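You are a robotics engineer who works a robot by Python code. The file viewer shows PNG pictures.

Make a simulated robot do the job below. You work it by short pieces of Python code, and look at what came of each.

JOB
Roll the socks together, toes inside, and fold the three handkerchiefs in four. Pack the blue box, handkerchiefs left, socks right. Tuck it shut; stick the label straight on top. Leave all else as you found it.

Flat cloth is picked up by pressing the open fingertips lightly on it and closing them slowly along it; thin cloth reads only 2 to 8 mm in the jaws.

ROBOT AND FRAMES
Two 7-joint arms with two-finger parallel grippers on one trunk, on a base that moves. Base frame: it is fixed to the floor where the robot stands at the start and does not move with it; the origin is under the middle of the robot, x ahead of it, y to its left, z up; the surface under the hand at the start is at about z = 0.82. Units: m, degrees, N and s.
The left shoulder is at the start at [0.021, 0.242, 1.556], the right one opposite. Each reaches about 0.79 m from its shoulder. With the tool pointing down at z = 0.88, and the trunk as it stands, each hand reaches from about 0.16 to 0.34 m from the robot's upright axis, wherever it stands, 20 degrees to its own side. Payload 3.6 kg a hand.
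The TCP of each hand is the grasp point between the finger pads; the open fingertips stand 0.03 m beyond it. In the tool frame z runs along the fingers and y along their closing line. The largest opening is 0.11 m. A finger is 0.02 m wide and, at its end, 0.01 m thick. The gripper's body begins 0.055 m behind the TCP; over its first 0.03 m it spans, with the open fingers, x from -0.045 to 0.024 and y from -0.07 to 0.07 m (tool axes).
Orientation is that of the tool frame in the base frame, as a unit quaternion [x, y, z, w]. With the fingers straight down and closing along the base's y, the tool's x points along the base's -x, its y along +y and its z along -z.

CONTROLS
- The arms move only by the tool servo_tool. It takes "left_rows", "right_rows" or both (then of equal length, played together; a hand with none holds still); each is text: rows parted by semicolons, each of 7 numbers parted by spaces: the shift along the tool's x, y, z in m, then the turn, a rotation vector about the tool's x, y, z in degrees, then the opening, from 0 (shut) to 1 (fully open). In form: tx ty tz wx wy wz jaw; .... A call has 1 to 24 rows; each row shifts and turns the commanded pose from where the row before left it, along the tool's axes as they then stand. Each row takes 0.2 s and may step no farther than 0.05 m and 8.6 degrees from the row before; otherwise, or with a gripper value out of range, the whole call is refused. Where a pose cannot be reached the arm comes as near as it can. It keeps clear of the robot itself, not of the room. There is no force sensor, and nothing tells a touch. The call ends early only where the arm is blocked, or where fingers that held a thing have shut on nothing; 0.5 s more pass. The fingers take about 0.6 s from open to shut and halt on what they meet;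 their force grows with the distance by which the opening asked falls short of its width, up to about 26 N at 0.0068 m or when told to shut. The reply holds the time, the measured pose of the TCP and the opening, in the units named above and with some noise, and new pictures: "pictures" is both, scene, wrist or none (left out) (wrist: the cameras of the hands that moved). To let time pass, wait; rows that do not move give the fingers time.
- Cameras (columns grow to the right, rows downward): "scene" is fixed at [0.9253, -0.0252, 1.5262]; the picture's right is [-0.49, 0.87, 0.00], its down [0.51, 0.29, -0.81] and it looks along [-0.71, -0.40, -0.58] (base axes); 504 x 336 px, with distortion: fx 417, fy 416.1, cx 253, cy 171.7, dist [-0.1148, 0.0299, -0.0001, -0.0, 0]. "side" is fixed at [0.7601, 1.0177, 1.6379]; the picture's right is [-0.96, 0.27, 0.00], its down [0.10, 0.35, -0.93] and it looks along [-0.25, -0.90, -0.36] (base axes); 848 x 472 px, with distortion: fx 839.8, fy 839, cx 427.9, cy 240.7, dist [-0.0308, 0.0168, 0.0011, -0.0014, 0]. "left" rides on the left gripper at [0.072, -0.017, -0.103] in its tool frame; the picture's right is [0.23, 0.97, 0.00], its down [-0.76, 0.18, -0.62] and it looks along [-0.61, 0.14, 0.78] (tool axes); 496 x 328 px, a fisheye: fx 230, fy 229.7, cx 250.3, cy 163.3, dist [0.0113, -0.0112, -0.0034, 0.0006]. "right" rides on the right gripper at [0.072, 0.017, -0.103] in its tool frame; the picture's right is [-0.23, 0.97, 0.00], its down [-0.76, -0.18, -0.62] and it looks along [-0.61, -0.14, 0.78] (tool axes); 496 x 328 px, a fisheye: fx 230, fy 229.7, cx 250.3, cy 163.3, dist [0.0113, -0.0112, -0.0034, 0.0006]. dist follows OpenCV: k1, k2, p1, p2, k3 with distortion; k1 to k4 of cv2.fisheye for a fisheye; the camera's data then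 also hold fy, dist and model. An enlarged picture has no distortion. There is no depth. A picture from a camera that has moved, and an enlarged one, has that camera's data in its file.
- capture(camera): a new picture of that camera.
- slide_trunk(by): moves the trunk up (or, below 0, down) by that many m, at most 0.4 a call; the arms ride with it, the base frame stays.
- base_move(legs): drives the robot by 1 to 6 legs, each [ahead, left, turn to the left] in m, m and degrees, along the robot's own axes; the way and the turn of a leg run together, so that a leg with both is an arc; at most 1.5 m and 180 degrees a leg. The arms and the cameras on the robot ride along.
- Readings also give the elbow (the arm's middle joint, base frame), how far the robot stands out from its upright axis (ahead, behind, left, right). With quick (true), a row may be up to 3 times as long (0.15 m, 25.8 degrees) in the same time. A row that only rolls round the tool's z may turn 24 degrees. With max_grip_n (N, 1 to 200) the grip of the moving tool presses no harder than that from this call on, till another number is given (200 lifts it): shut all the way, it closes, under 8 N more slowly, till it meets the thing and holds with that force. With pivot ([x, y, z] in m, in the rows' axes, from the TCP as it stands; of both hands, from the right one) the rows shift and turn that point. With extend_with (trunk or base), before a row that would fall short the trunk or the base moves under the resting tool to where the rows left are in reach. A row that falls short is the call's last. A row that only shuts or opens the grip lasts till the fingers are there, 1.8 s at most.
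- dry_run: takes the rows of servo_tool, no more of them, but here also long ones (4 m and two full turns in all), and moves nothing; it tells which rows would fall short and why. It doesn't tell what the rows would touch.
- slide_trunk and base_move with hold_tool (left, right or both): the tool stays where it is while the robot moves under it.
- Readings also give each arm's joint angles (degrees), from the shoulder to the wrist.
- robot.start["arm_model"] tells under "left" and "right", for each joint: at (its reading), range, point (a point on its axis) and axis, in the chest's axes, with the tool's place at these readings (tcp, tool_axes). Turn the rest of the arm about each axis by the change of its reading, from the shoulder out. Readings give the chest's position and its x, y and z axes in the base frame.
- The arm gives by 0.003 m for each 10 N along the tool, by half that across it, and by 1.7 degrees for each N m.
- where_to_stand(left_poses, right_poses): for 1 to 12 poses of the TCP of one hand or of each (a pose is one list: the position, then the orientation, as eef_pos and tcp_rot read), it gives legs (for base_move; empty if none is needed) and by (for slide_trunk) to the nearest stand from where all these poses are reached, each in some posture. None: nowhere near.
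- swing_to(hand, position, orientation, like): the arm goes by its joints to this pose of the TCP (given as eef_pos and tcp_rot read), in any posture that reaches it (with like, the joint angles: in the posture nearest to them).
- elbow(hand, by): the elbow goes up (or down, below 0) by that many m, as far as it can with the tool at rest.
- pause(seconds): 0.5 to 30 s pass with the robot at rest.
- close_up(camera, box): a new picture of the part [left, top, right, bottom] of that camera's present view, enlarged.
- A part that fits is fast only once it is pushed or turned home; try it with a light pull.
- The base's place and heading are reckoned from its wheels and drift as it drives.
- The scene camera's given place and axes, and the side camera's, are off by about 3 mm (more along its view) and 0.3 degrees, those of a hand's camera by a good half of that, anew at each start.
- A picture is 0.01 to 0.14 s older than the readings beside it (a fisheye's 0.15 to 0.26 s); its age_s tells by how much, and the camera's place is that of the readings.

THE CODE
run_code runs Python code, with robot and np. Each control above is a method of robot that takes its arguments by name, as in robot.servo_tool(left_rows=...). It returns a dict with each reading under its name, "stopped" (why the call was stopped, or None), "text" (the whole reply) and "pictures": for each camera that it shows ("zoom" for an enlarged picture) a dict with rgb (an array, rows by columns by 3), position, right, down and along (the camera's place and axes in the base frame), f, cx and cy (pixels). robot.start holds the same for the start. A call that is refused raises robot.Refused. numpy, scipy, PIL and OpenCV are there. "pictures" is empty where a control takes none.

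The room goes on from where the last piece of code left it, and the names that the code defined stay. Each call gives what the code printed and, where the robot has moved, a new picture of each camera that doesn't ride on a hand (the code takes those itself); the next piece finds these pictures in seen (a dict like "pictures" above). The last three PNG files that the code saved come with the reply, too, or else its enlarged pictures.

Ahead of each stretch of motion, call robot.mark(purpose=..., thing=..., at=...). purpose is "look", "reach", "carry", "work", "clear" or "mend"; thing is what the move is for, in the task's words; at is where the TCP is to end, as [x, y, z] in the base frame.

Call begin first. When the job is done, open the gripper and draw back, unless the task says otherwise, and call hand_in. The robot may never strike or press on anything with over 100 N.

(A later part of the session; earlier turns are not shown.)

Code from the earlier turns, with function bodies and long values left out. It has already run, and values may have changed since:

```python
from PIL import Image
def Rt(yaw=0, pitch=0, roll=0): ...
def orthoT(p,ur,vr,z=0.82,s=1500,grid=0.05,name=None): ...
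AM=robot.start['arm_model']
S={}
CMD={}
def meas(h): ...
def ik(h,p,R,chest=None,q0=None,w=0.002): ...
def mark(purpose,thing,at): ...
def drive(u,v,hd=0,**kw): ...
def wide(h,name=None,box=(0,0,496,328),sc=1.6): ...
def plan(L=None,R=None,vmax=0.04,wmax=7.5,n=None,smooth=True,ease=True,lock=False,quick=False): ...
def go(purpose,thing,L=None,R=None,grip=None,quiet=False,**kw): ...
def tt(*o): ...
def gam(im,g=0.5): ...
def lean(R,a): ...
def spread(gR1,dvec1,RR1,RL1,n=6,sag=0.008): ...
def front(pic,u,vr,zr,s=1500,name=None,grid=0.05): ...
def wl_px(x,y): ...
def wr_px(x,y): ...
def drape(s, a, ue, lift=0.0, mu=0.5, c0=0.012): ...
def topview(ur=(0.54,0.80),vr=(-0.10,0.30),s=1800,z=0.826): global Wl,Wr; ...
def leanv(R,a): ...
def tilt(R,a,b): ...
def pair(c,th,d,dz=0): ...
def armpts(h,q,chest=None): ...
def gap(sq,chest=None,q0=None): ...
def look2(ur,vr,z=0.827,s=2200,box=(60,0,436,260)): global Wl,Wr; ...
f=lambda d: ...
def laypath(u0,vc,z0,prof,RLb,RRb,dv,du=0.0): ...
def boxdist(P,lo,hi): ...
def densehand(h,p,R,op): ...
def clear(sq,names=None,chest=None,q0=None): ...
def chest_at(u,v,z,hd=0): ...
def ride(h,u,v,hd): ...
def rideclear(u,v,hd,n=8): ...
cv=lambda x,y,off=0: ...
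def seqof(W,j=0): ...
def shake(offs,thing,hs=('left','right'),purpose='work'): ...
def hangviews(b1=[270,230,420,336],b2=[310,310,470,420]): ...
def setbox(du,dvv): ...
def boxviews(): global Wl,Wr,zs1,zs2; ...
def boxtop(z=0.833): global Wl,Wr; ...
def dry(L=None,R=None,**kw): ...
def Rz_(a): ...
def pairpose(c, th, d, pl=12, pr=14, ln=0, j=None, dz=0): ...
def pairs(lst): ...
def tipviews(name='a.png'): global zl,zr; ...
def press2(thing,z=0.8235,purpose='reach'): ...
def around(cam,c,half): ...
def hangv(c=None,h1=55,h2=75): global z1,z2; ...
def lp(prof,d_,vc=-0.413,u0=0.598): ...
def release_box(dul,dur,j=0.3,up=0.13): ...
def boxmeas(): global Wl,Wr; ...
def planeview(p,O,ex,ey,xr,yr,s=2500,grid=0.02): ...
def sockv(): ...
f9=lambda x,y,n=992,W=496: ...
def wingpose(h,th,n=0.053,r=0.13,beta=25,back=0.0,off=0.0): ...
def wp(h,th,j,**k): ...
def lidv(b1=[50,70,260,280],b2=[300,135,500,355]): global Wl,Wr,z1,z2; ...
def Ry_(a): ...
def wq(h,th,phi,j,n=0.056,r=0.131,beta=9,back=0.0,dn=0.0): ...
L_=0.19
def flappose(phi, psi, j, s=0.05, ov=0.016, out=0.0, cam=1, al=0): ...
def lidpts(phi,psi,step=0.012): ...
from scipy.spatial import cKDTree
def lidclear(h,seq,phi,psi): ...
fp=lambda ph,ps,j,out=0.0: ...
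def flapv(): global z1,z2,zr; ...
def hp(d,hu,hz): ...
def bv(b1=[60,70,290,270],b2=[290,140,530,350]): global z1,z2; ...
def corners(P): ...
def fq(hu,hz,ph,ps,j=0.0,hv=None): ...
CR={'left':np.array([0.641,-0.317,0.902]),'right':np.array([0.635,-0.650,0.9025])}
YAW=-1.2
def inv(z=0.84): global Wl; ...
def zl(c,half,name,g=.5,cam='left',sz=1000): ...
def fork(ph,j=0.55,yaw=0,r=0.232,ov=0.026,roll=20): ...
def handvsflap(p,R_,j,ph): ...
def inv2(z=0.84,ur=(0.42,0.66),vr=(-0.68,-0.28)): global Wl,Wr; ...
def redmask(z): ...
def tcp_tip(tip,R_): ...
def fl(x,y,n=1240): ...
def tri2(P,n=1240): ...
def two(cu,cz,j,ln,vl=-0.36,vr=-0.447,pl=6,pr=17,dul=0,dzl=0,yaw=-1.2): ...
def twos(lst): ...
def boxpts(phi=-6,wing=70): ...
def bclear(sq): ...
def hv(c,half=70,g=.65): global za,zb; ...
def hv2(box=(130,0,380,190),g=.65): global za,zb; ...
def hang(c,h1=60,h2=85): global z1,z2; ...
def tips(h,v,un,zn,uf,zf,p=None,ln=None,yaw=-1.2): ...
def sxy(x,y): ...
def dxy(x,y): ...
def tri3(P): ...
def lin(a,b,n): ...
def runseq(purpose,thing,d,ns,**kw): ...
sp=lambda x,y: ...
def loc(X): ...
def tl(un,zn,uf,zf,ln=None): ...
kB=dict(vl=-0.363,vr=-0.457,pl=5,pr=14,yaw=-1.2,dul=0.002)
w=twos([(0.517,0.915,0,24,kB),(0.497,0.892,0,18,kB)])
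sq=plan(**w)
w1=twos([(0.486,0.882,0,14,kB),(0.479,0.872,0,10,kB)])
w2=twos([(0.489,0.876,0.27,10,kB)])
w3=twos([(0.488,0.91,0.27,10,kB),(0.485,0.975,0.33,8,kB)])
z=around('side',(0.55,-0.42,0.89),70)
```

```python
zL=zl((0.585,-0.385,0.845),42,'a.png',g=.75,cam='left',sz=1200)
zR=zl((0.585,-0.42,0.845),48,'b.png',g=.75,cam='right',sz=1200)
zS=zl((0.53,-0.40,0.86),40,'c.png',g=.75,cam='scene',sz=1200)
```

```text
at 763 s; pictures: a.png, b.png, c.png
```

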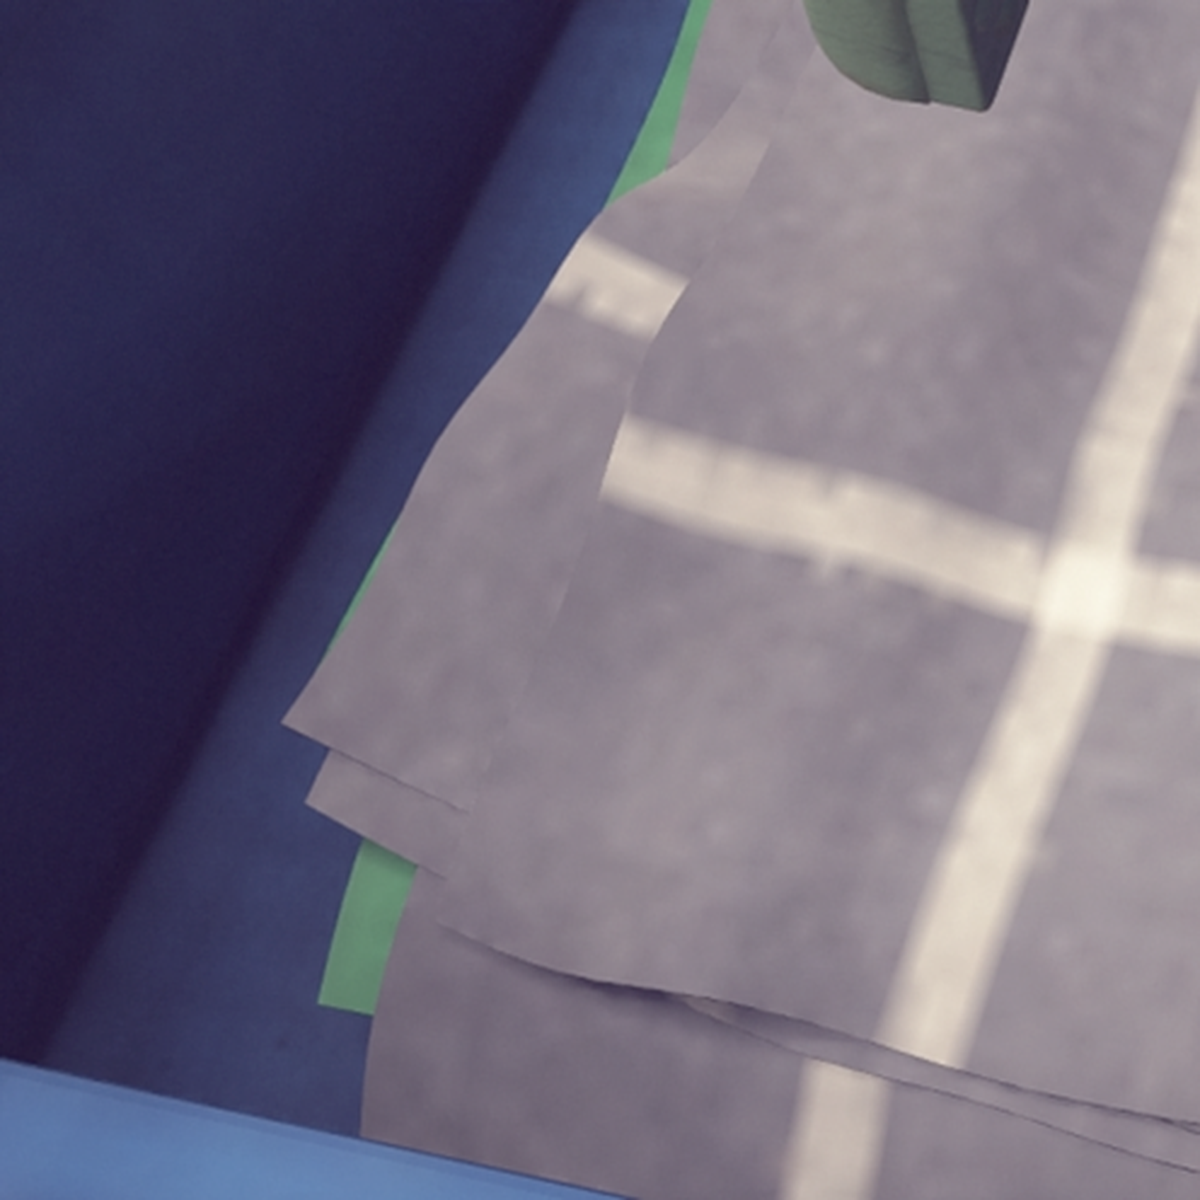

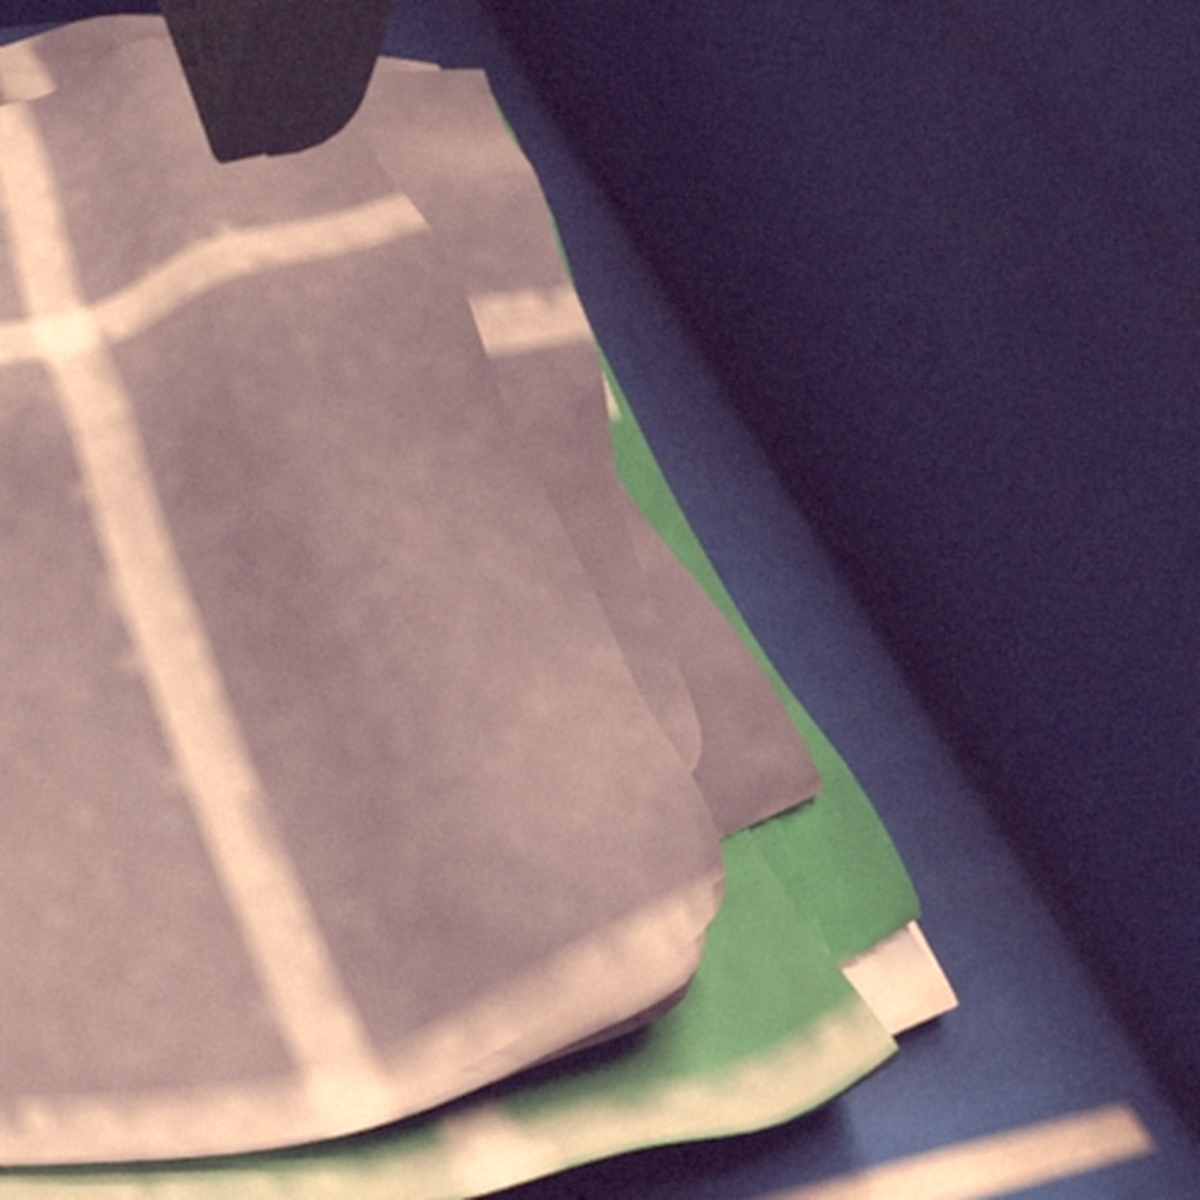

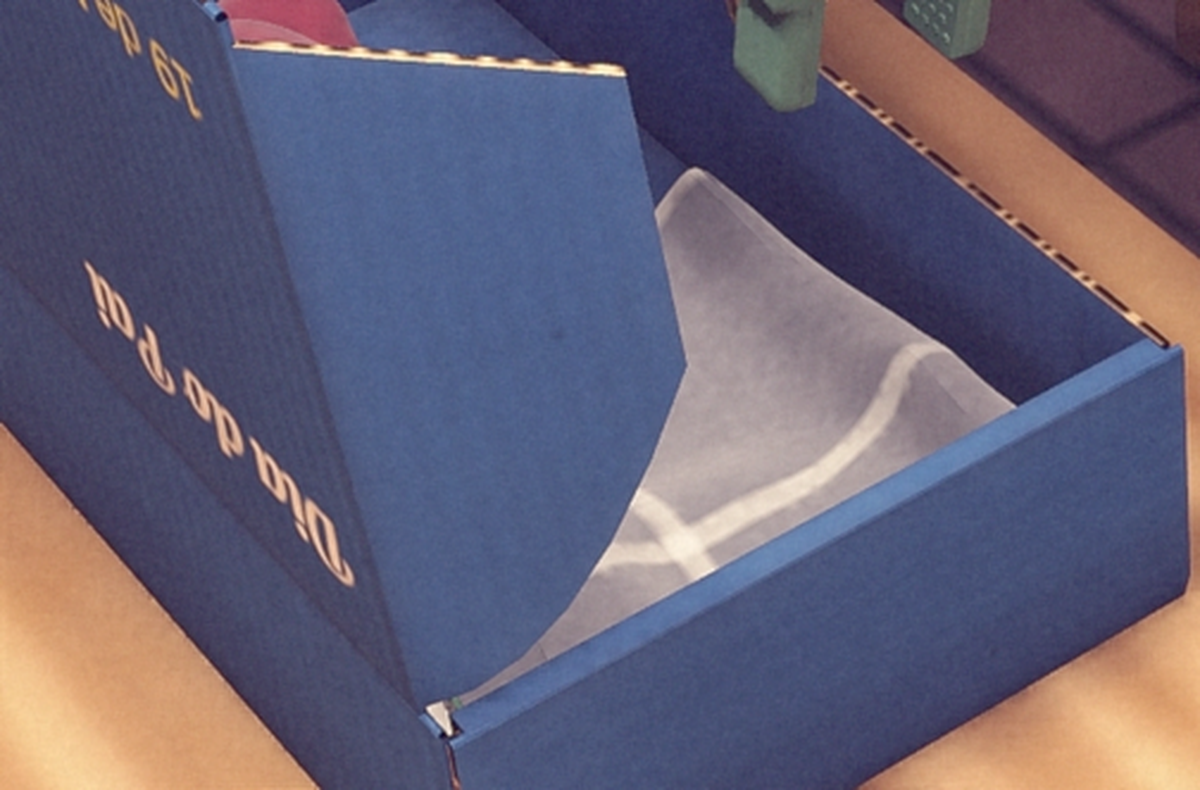

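```python
z1=robot.close_up(camera='scene',box=[50,75,250,285])['pictures']['zoom'];z2=robot.close_up(camera='side',box=[310,135,480,355])['pictures']['zoom']
print(z1['rgb'].shape,z2['rgb'].shape)
Image.fromarray(gam(z1['rgb'],.6)).resize((z1['rgb'].shape[1]*3,z1['rgb'].shape[0]*3),Image.LANCZOS).save('a.png')
Image.fromarray(gam(z2['rgb'],.55)).resize((z2['rgb'].shape[1]*2,z2['rgb'].shape[0]*2),Image.LANCZOS).save('b.png')
```

```text
(332, 504, 3) (475, 848, 3)
at 763 s; pictures: a.png, b.png
```

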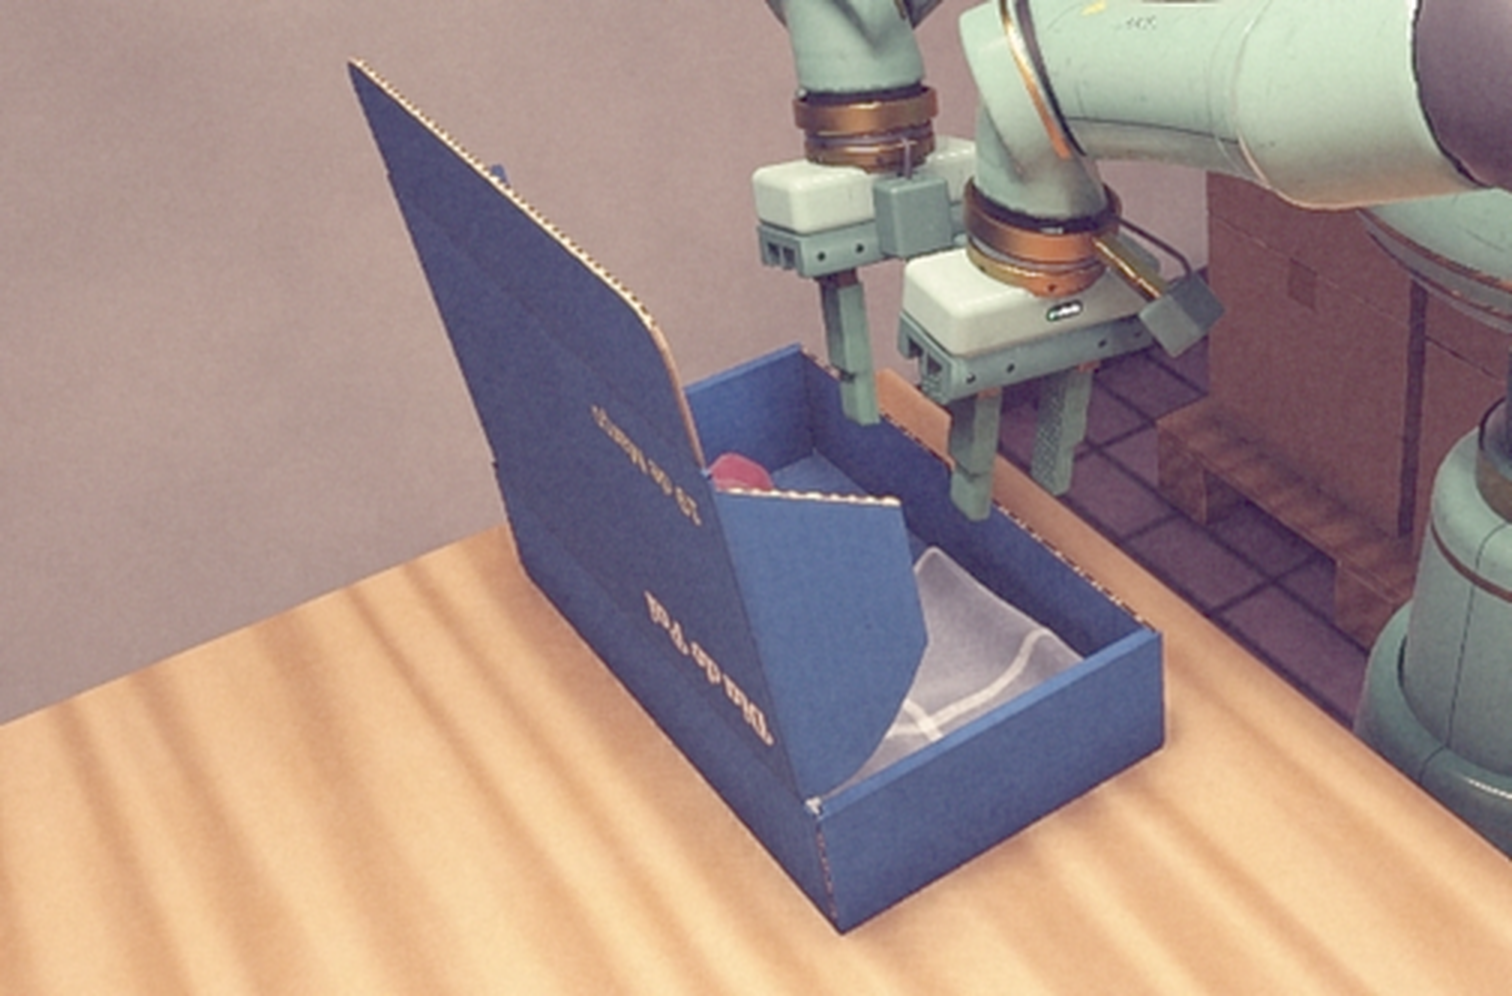

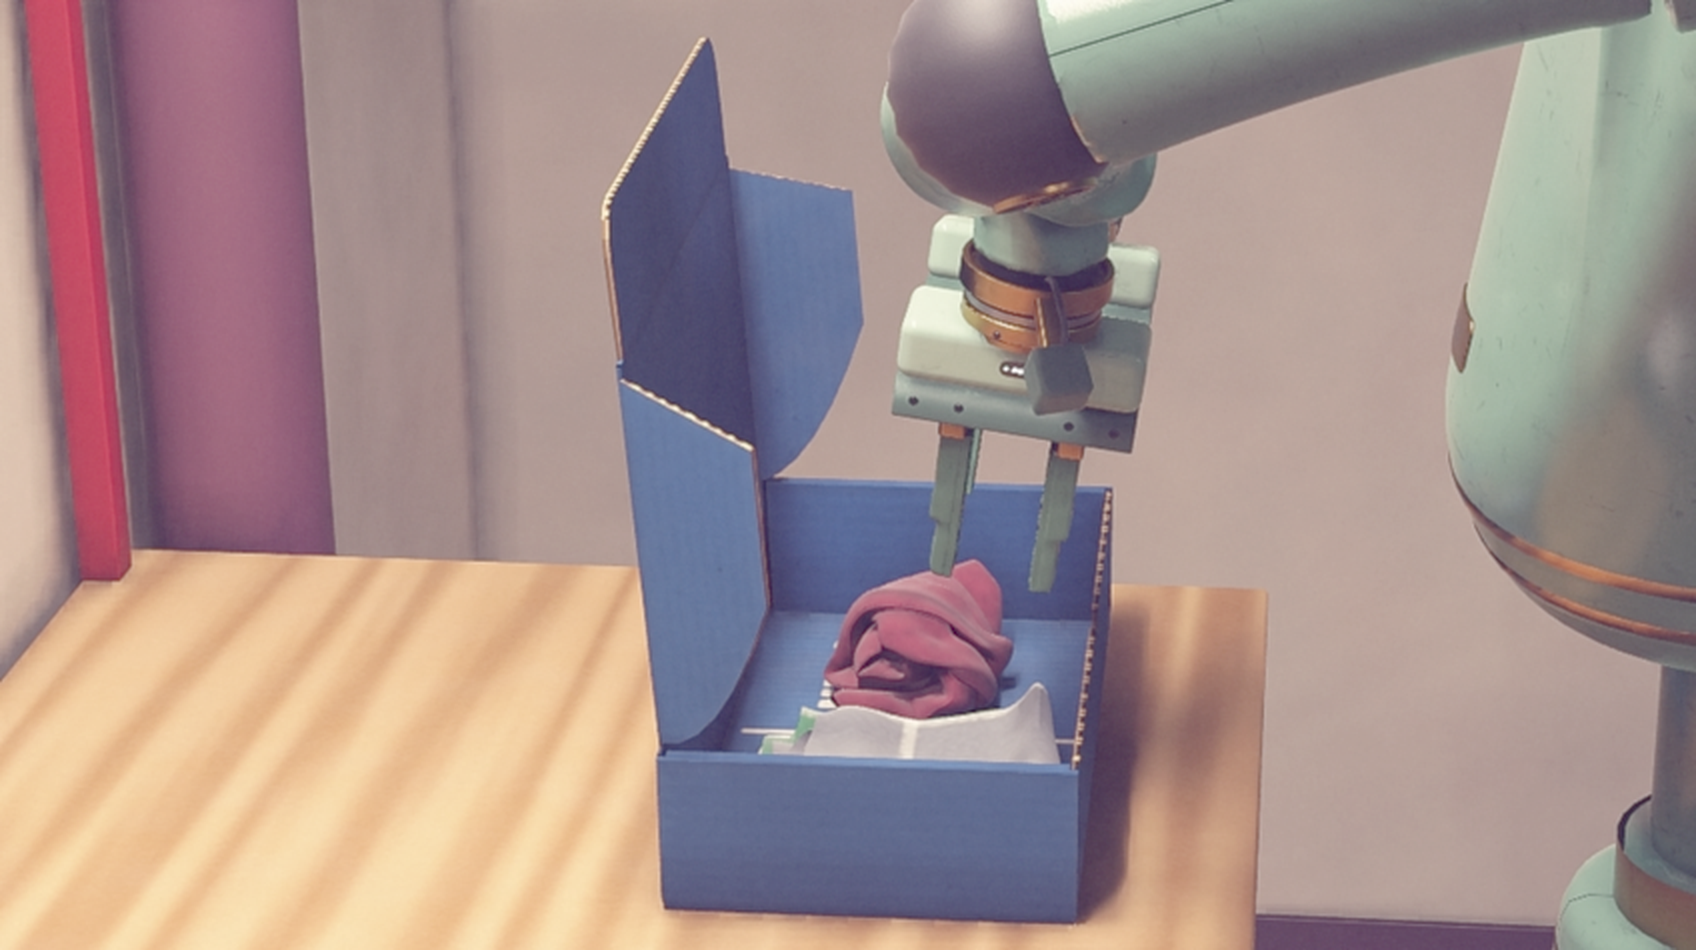

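```python
P={'creaseL':((706,470),(619,365)),'creaseR':((388,172),(728,158)),'hingeL':((812,803),(660,750)),'hingeR':((494,463),(763,478)),'wLtop':((898,503),(752,448)),'wLlow':((927,640),(768,600)),'wRtop':((499,167),(851,191)),'FL':((1160,632),(1077,770)),'FR':((803,346),(1110,489)),'FLb':((1164,746),(1077,921)),'BLb':((840,934),(664,908)),'tipLfar':((972,515),(942,572)),'tipLnear':((1050,490),(1039,589))}
X={}
for k,(a,b) in P.items():
    X[k],e=tt((z1,(np.array(a)+.5)/3-.5),(z2,(np.array(b)+.5)/2-.5));print(k,np.round(X[k],4),e)
p,R_=meas('left');print('told',[np.round(p+R_@[0,s*(0.0177+0.004),0.03],4) for s in(1,-1)])
for s in 'LR': d=X['crease'+s]-X['hinge'+s];print(np.linalg.norm(d),np.degrees(np.arctan2(-d[0],d[2])))
```

```text
creaseL [ 0.6471 -0.3025  1.0878] [0.0003, 0.0003]
creaseR [ 0.6463 -0.6421  1.0847] [0.0004, 0.0004]
hingeL [ 0.6332 -0.2938  0.9008] [0.0005, 0.0005]
hingeR [ 0.6332 -0.6481  0.8966] [0.0009, 0.0009]
wLtop [ 0.5835 -0.2688  1.0614] [0.0009, 0.0009]
wLlow [ 0.5787 -0.2674  0.9878] [0.0022, 0.0022]
wRtop [ 0.5837 -0.6684  1.0582] [0.001, 0.001]
FL [ 0.4391 -0.2865  0.8998] [0.001, 0.001]
FR [ 0.4392 -0.6405  0.8988] [0.0008, 0.0008]
FLb [ 0.4387 -0.2868  0.8209] [0.0013, 0.0013]
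BLb [ 0.6337 -0.2873  0.8204] [0.0007, 0.0007]
tipLfar [ 0.5059 -0.3442  0.9726] [0.0006, 0.0006]
tipLnear [ 0.4603 -0.3447  0.9652] [0.0006, 0.0006]
told [array([ 0.5077, -0.3635,  0.9778]), array([ 0.4647, -0.3625,  0.9716])]
0.1877206874088093 -4.2626256136378196
0.18863732742420913 -3.997916870640942
at 763 s; pictures: none, as the robot has not moved
```

```python
print(L_, S['left_joint angles'],S['right_joint angles'])
print(np.array(AM['right']['range']),np.array(AM['left']['range']))
def tf(phi,psi,j,v=-0.585,s=0.018,p=25,back=0.0,dz=0.0):
    M=Rz_(YAW)@Ry_(-phi);Mf=M@Ry_(-psi);R_=Mf@Rt(90,p)
    tip=CR['right']+M@np.array([0,v-CR['right'][1],L_+dz])+Mf@np.array([0,0,s])
    return tip-R_[:,2]*(0.03+back),R_,j
def bpts(phi,psi,wing=70):
    P=[]
    for t in np.linspace(0,1,42):
        h0=CR['right']*(1-t)+CR['left']*t;M=Rz_(YAW)@Ry_(-phi);Mf=M@Ry_(-psi)
        P+=[h0+M@[0,0,r] for r in np.arange(0,0.191,0.006)]+[h0+M@[0,0,0.19]+Mf@[0,0,r] for r in np.arange(0,0.071,0.005)]+[h0+Rz_(YAW)@[x,0,z] for z in np.arange(-0.072,0.003,0.006) for x in(0,-0.191)]
        if t in(0,1):
            sg=-1 if t==0 else 1;w=np.radians(wing)
            P+=[h0+M@[-n*np.sin(w),sg*n*np.cos(w),r] for n in np.linspace(0,0.072,13) for r in np.arange(0.005+0.09*(1-np.sqrt(max(0,1-(n/0.073)**2))),0.184-0.39*n+0.001,0.005)]
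            P+=[h0+Rz_(YAW)@[-x,sg*y,z] for x in np.arange(0,0.193,0.006) for z in np.arange(-0.072,0.003,0.006) for y in(0.001,0.011)]
    return np.array(P)
def wf(h,th,phi,n=0.04,r=0.15,p=35,ln=None,out=0.0,dr=0.0):
    # shut fingers' inner tip edge on the wing's outer face
    s=1 if h=='left' else -1
    M=Rz_(YAW)@Ry_(-phi);W=Rz_(s*th)
    c=CR[h]+M@(W@np.array([0.0015+out,s*n,0])+[0,0,r+dr])
    R_=Rz_(YAW)@lean(Rt(-90*s,p),10+0.3*phi if ln is None else ln)
    return c-R_@np.array([-0.01,0,0.03]),R_,0.0
LW=(np.array([0.448,-0.42,0.915]),Rz_(YAW)@Rt(-90,8),0.0)
for bu,bz in[(0.137,1.397),(0.11,1.397),(0.08,1.397),(0.11,1.45)]:
    ch=chest_at(bu,-0.50,bz);print('stand',bu,bz)
    q,e,el=ik('left',*LW[:2],ch,[58,45,-112,102,46,-45,7]);print(' L wall',q.round(),round(e,4),el.round(2))
    for p_ in(25,45):
        q=np.array([90,25,-105,110,80,-70,30.])
        for ps in(0,25,50,75,104):
            q,e,el=ik('right',*tf(-4,ps,0,p=p_)[:2],ch,q)
            if ps in(0,50,104): print(' R',p_,ps,q.round(),round(e,4),el.round(2),armpts('right',q,ch)[0][9].round(3))
```

```text
0.19 [73.8, 0.8, -109.4, 90.4, 84.6, -79.6, 30.5] [79.1, 48.3, -118.4, 117.3, 70.2, -54.4, 6.4]
[[ -66.  170.]
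 [ -23.  147.]
 [-147.  147.]
 [   2.  144.]
 [-164.  164.]
 [-164.  164.]
 [-172.  172.]] [[ -66.  170.]
 [ -23.  147.]
 [-147.  147.]
 [   2.  144.]
 [-164.  164.]
 [-164.  164.]
 [-172.  172.]]
stand 0.137 1.397
 L wall [  63.   27. -113.  101.   72.  -64.   15.] 0.0001 [ 0.42 -0.15  1.25]
 R 25 0 [ 85.  29. -97.  77. 129. -75. -25.] 0.0001 [ 0.45 -0.87  1.36] [ 0.663 -0.679  1.309]
 R 25 50 [ 72.  44. -97. 117.  36. -56.  14.] 0.0 [ 0.4  -0.94  1.31] [ 0.491 -0.675  1.243]
 R 25 104 [ 41.  37. -93.  98. -58. -67.  50.] 0.0001 [ 0.34 -0.91  1.19] [ 0.434 -0.674  1.054]
 R 45 0 [ 75.  36. -87.  76. 138. -66. -45.] 0.0002 [ 0.43 -0.9   1.32] [ 0.658 -0.741  1.265]
 R 45 50 [ 57.  50. -81. 108.  55. -23. -34.] 0.0001 [ 0.35 -0.97  1.27] [ 0.522 -0.738  1.213]
 R 45 104 [  9.  29. -36.  93. -16.  21. -63.] 0.0001 [ 0.23 -0.88  1.12] [ 0.475 -0.737  1.062]
stand 0.11 1.397
 L wall [  65.   25. -114.   96.   77.  -62.    9.] 0.0001 [ 0.4  -0.15  1.26]
 R 25 0 [ 85.  25. -95.  67. 132. -79. -30.] 0.0001 [ 0.43 -0.85  1.36] [ 0.663 -0.679  1.309]
 R 25 50 [ 73.  42. -96. 111.  38. -52.   9.] 0.0 [ 0.38 -0.93  1.31] [ 0.491 -0.675  1.243]
 R 25 104 [ 40.  35. -87.  93. -63. -61.  50.] 0.0 [ 0.31 -0.9   1.18] [ 0.434 -0.674  1.054]
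 R 45 0 [ 74.  31. -85.  66. 141. -71. -47.] 0.0001 [ 0.41 -0.88  1.32] [ 0.658 -0.741  1.265]
 R 45 50 [ 60.  47. -82. 102.  65. -22. -43.] 0.0001 [ 0.34 -0.95  1.28] [ 0.522 -0.738  1.213]
 R 45 104 [ 17.  30. -42.  88.  -3.  22. -72.] 0.0 [ 0.24 -0.88  1.13] [ 0.475 -0.737  1.062]
stand 0.08 1.397
 L wall [  67.   23. -114.   90.   82.  -60.    2.] 0.0001 [ 0.38 -0.16  1.26]
 R 25 0 [ 84.  19. -93.  53. 135. -84. -35.] 0.0001 [ 0.41 -0.82  1.35] [ 0.663 -0.679  1.309]
 R 25 50 [ 73.  40. -95. 104.  41. -47.   4.] 0.0 [ 0.36 -0.92  1.31] [ 0.491 -0.675  1.243]
 R 25 104 [ 38.  32. -79.  87. -69. -53.  51.] 0.0001 [ 0.28 -0.89  1.17] [ 0.434 -0.674  1.054]
 R 45 0 [ 74.  25. -82.  53. 144. -78. -50.] 0.0001 [ 0.39 -0.85  1.31] [ 0.658 -0.741  1.265]
 R 45 50 [ 62.  44. -82.  95.  78. -21. -56.] 0.0001 [ 0.33 -0.94  1.28] [ 0.522 -0.738  1.213]
 R 45 104 [ 27.  31. -52.  81.  14.  25. -84.] 0.0 [ 0.24 -0.89  1.15] [ 0.475 -0.737  1.062]
stand 0.11 1.45
 L wall [  60.   21. -115.   85.   74.  -55.    3.] 0.0001 [ 0.39 -0.17  1.28]
 R 25 0 [ 79.  23. -95.  62. 129. -75. -35.] 0.0 [ 0.43 -0.84  1.38] [ 0.663 -0.679  1.309]
 R 25 50 [ 64.  40. -94. 105.  30. -47.   8.] 0.0 [ 0.37 -0.92  1.33] [ 0.491 -0.675  1.243]
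 R 25 104 [ 32.  30. -80.  80. -77. -58.  60.] 0.0001 [ 0.29 -0.87  1.21] [ 0.434 -0.674  1.054]
 R 45 0 [ 69.  28. -85.  60. 140. -70. -54.] 0.0 [ 0.41 -0.87  1.34] [ 0.659 -0.741  1.265]
 R 45 50 [ 53.  44. -81.  95.  67. -16. -53.] 0.0001 [ 0.34 -0.94  1.3 ] [ 0.522 -0.738  1.213]
 R 45 104 [ 21.  29. -52.  75.   9.  34. -89.] 0.0001 [ 0.25 -0.87  1.19] [ 0.475 -0.737  1.062]
at 763 s; pictures: none, as the robot has not moved
```

```python
ch=chest_at(0.125,-0.50,1.397)
for h in('left','right'):
    q=np.array([70,35,-105,100,80,-60,0.])
    for th,ph in[(68,-4),(95,-4),(95,30),(95,68)]:
        w=wf(h,th,ph);q,e,el=ik(h,*w[:2],ch,q);print(h,th,ph,q.round(),round(e,4),w[0].round(3),cKDTree(bpts(ph,76,th)).query(densehand(h,*w[:2],0)[8:])[0].min().round(3))
mark('reach','blue box',CMD['left'][0])
drive(0.125,-0.50,hold_tool='left')
```

```text
left 68 -4 [ 71.  53. -91.  86. 126. -57. -60.] 0.0 [ 0.613 -0.275  1.073] 0.004
left 95 -4 [ 71.  52. -92.  89. 123. -55. -57.] 0.0 [ 0.609 -0.293  1.073] 0.01
left 95 30 [ 62.  63. -97. 109.  93. -32. -51.] 0.0001 [ 0.526 -0.291  1.03 ] 0.009
left 95 68 [ 34.  61. -84. 104.  50. -13. -42.] 0.0002 [ 0.478 -0.29   0.937] 0.008
right 68 -4 [ 72.  51. -93.  92. 117. -52. -49.] 0.0001 [ 0.605 -0.691  1.073] 0.004
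right 95 -4 [ 72.  49. -94.  93. 114. -50. -45.] 0.0 [ 0.602 -0.673  1.074] 0.01
right 95 30 [ 63.  58. -98. 113.  73. -32. -28.] 0.0001 [ 0.519 -0.671  1.03 ] 0.009
right 95 68 [ 31.  56. -82. 108.  27. -22. -14.] 0.0002 [ 0.471 -0.67   0.938] 0.008
t 767.5 stopped None base [ 0.1271 -0.5076] 0.1 chest z 1.3962
  left [ 0.4828 -0.3657  1.0042] [-32.4   9.3  59.5] open 0.0354 err mm [0. 0. 0.] 0.0 q [76.8, 38.1, -113.7, 114.8, 75.5, -71.8, 16.5] elb [ 0.41 -0.09  1.32]
  right [ 0.4763 -0.6818  1.0039] [ 59.5  16.1 -30.5] open 0.0355 err mm [0. 0. 0.] 0.0 q [79.1, 48.3, -118.4, 117.5, 70.2, -54.5, 6.5] elb [ 0.37 -0.96  1.33]
at 767 s; pictures: scene, side
```

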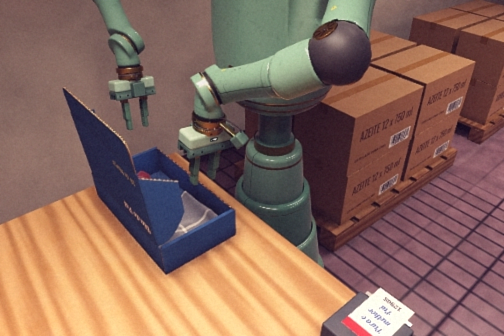

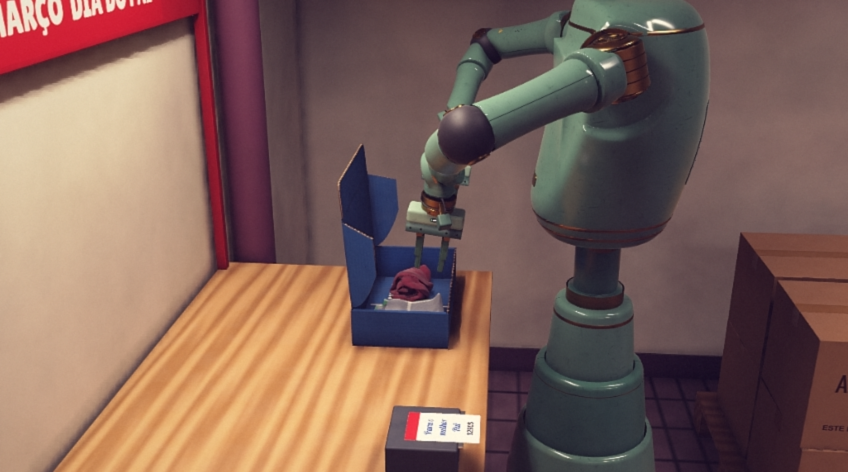

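```python
Wl=wide('left',box=(100,0,400,250));Wr=wide('right',box=(100,0,400,250))
Image.fromarray(np.vstack([gam(orthoT(W,(0.42,0.66),(-0.70,-0.27),z=0.903,s=3400,grid=0.01),.6) for W in(Wl,Wr)])).save('b.png')
Image.fromarray(np.hstack([gam(Wl['rgb'][::-1,::-1],.6),gam(Wr['rgb'][::-1,::-1],.6)])).resize((1984,992),Image.LANCZOS).save('a.png')
za,zb=Wr,Wl
```

```text
at 767 s; pictures: b.png, a.png
```

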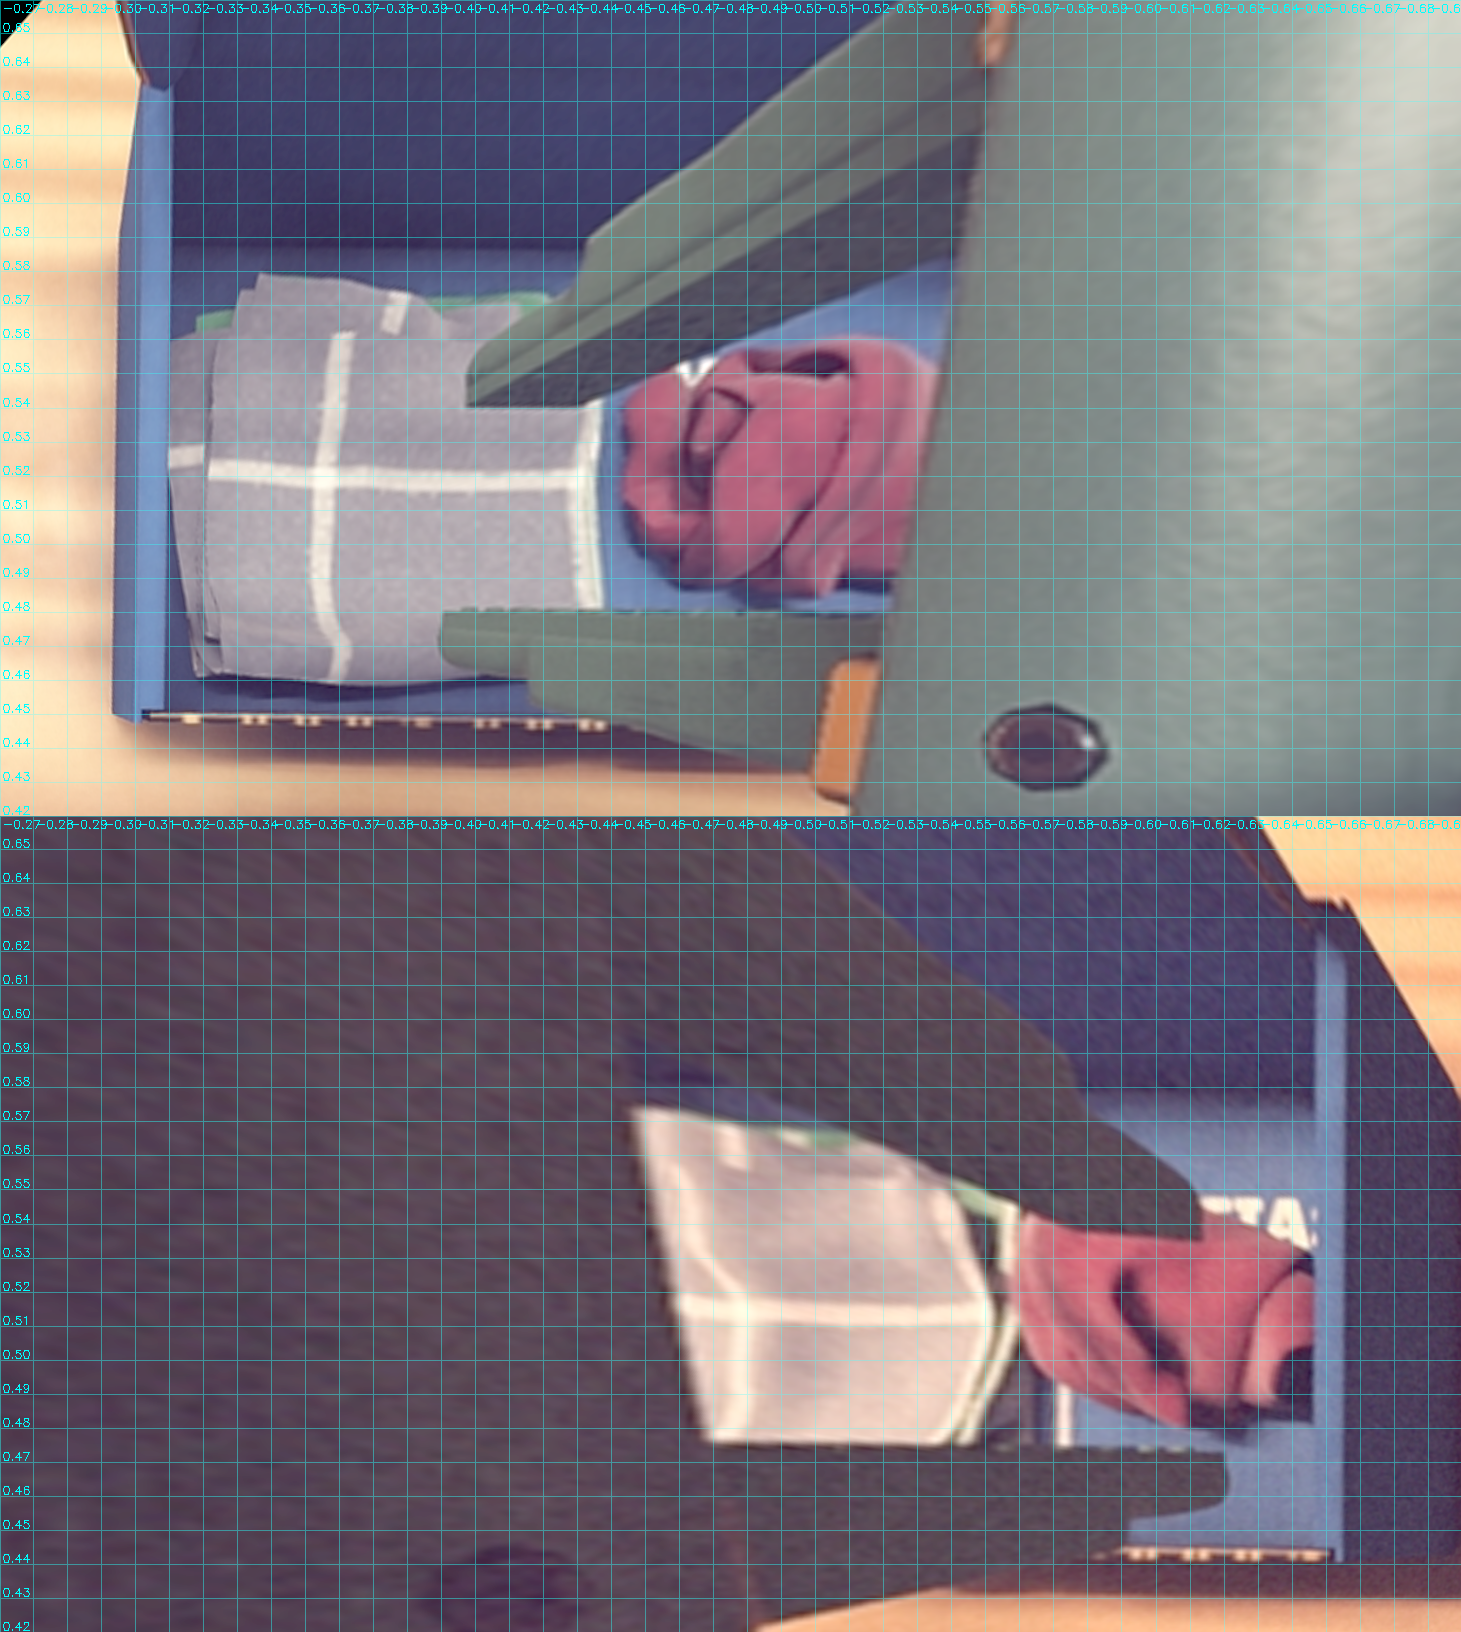

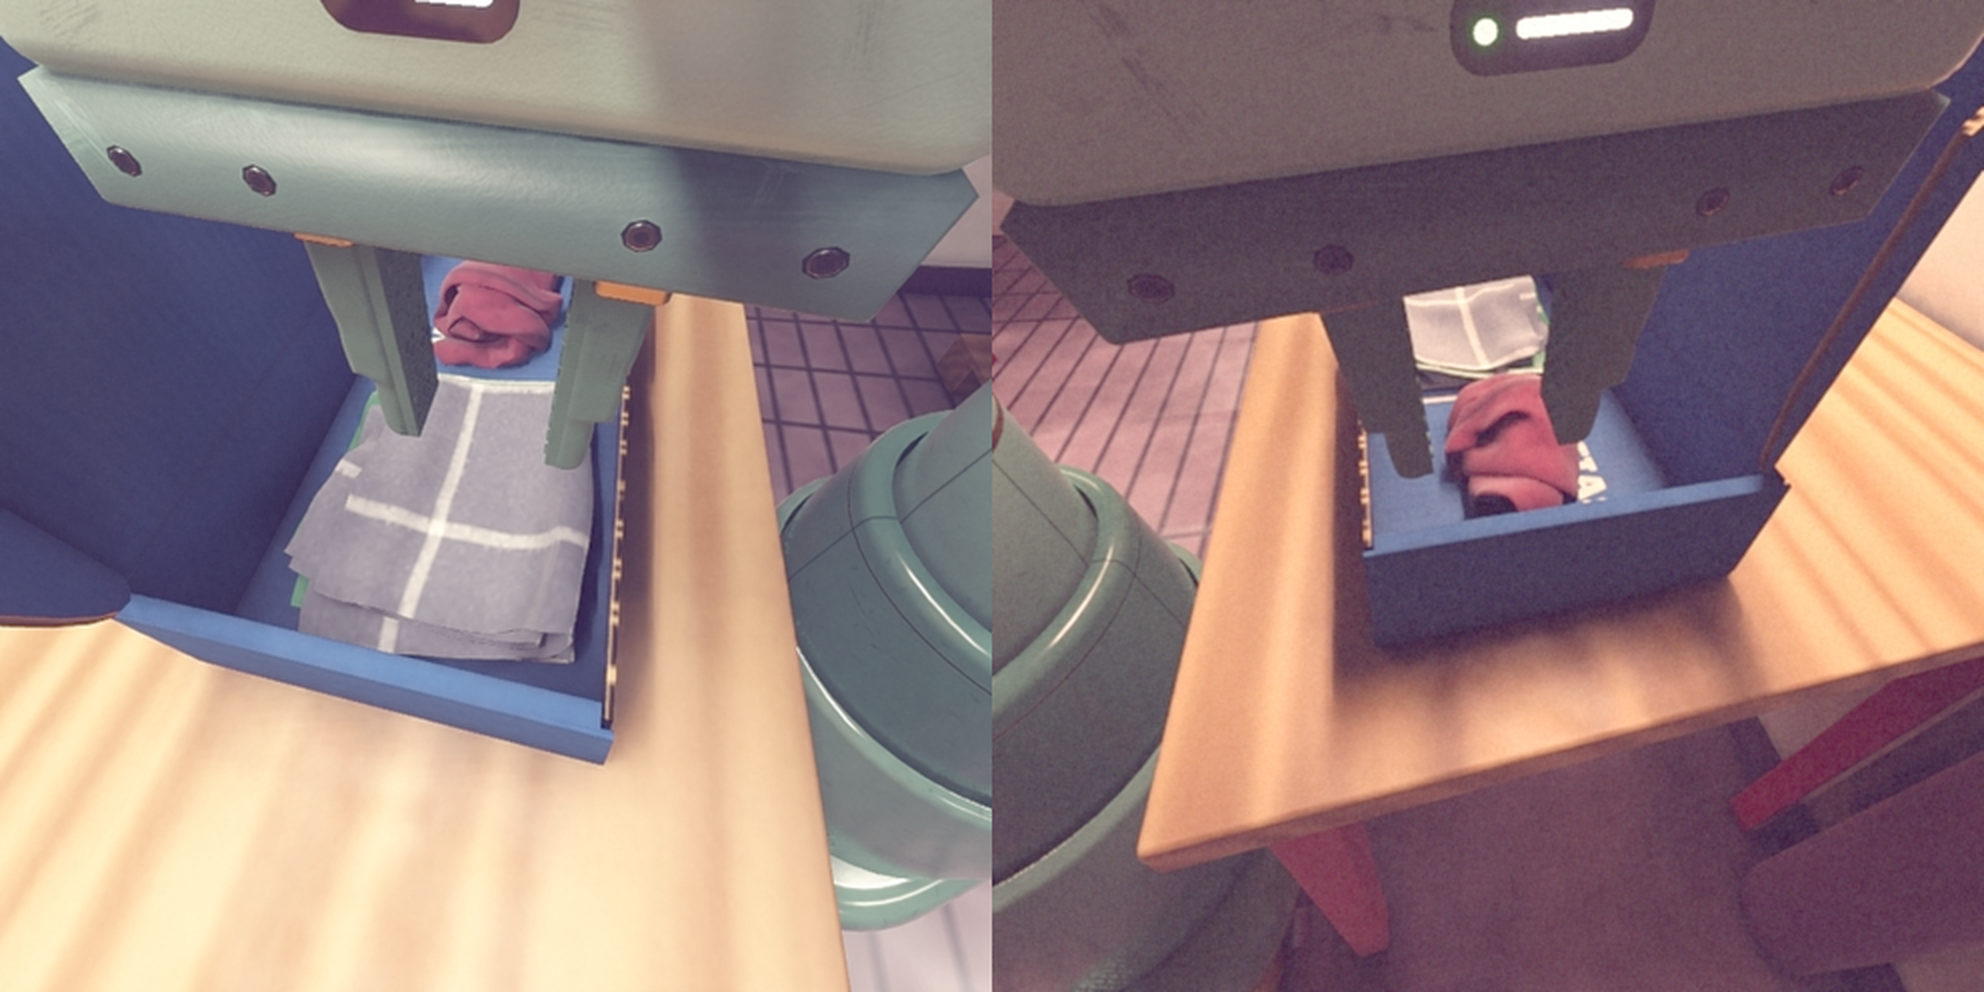

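```python
CR={'left':np.array([0.640,-0.313,0.902]),'right':np.array([0.6335,-0.646,0.902])};YAW=-1.1
Rw=Rz_(YAW)@Rt(-90,6)
wl=[(tcp_tip((0.460,-0.40,0.945),Rw),Rw,0.2),(tcp_tip((0.4465,-0.42,0.915),Rw),Rw,0.14),(tcp_tip((0.4455,-0.42,0.882),Rw),Rw,0.14)]
top=tf(-4,0,0.3,v=-0.595,s=0.018,back=0.072)
wr=[(np.array([0.505,-0.665,1.12]),Rz_(YAW)@lean(Rt(90,20),6),0.3),(np.array([0.57,-0.645,1.215]),Rz_(YAW)@lean(Rt(90,24),2),0.3),top]
BT=cKDTree(bpts(-4,0,70));sq=plan(L=wl,R=wr,vmax=0.035);bclear(sq);gap(sq);print(top[0]);dry(L=wl,R=wr,vmax=0.035)
```

```text
left [0.064 0.068 0.061 0.055 0.049 0.042 0.035 0.028 0.022 0.018 0.017 0.017]
right [0.041 0.046 0.058 0.052 0.05  0.065 0.089 0.073 0.056 0.032 0.019 0.03 ]
gaps arm-arm, arm-hand, hand-hand [0.244 0.198 0.206] [4 7 7]
[ 0.6546 -0.6385  1.2017]
every row is in reach
at 767 s; pictures: scene, side
```

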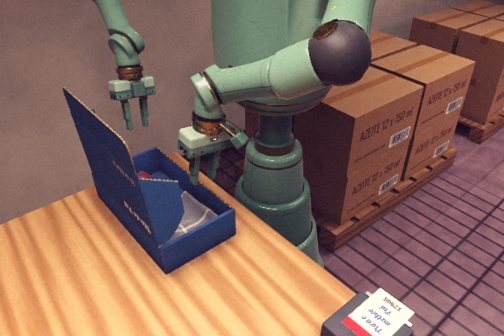

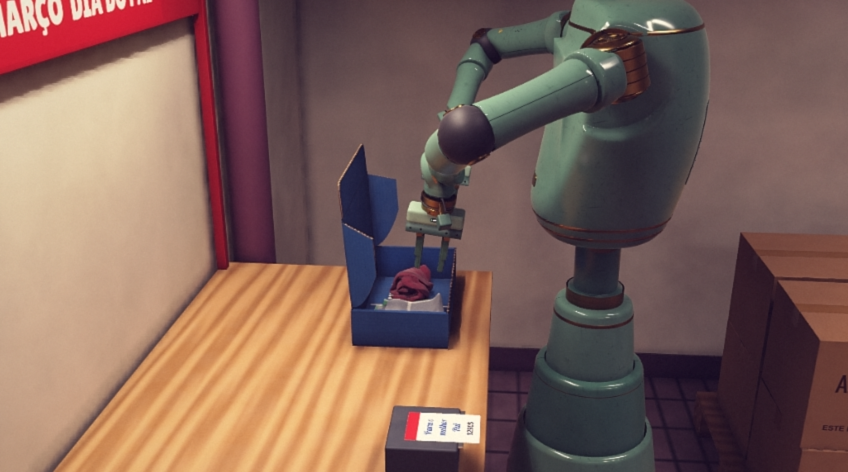

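```python
wr[-1]=tf(-4,0,0.3,v=-0.595,s=0.018,back=0.078)
go('reach','blue box: front wall and tuck flap',L=wl[:2],R=wr,vmax=0.035)
hv2(box=(150,0,350,170),g=.55)
z1=robot.close_up(camera='scene',box=[40,50,130,140])['pictures']['zoom'];z2=robot.close_up(camera='side',box=[320,95,420,195])['pictures']['zoom']
Image.fromarray(np.hstack([np.array(Image.fromarray(gam(z['rgb'],.6)).resize((int(z['rgb'].shape[1]*664/z['rgb'].shape[0]),664),Image.LANCZOS)) for z in(z1,z2)])).save('b.png')
```

```text
t 770.2 stopped None base [ 0.127  -0.5075] 0.1 chest z 1.3966
  left [ 0.4468 -0.4168  0.9447] [-89.9   5.9   1. ] open 0.0144 err mm [ 0.2  0.  -0.1] 0.2 q [68.7, 27.4, -114.3, 104.7, 77.4, -68.3, 17.1] elb [ 0.42 -0.15  1.27]
  right [ 0.6544 -0.6415  1.2075] [97.6 25.5  9.4] open 0.0325 err mm [-0.6 -0.4  0.4] 0.3 q [96.3, 32.3, -101.6, 75.0, 142.2, -81.7, -28.8] elb [ 0.43 -0.89  1.41]
at 770 s; pictures: scene, side, a.png
```

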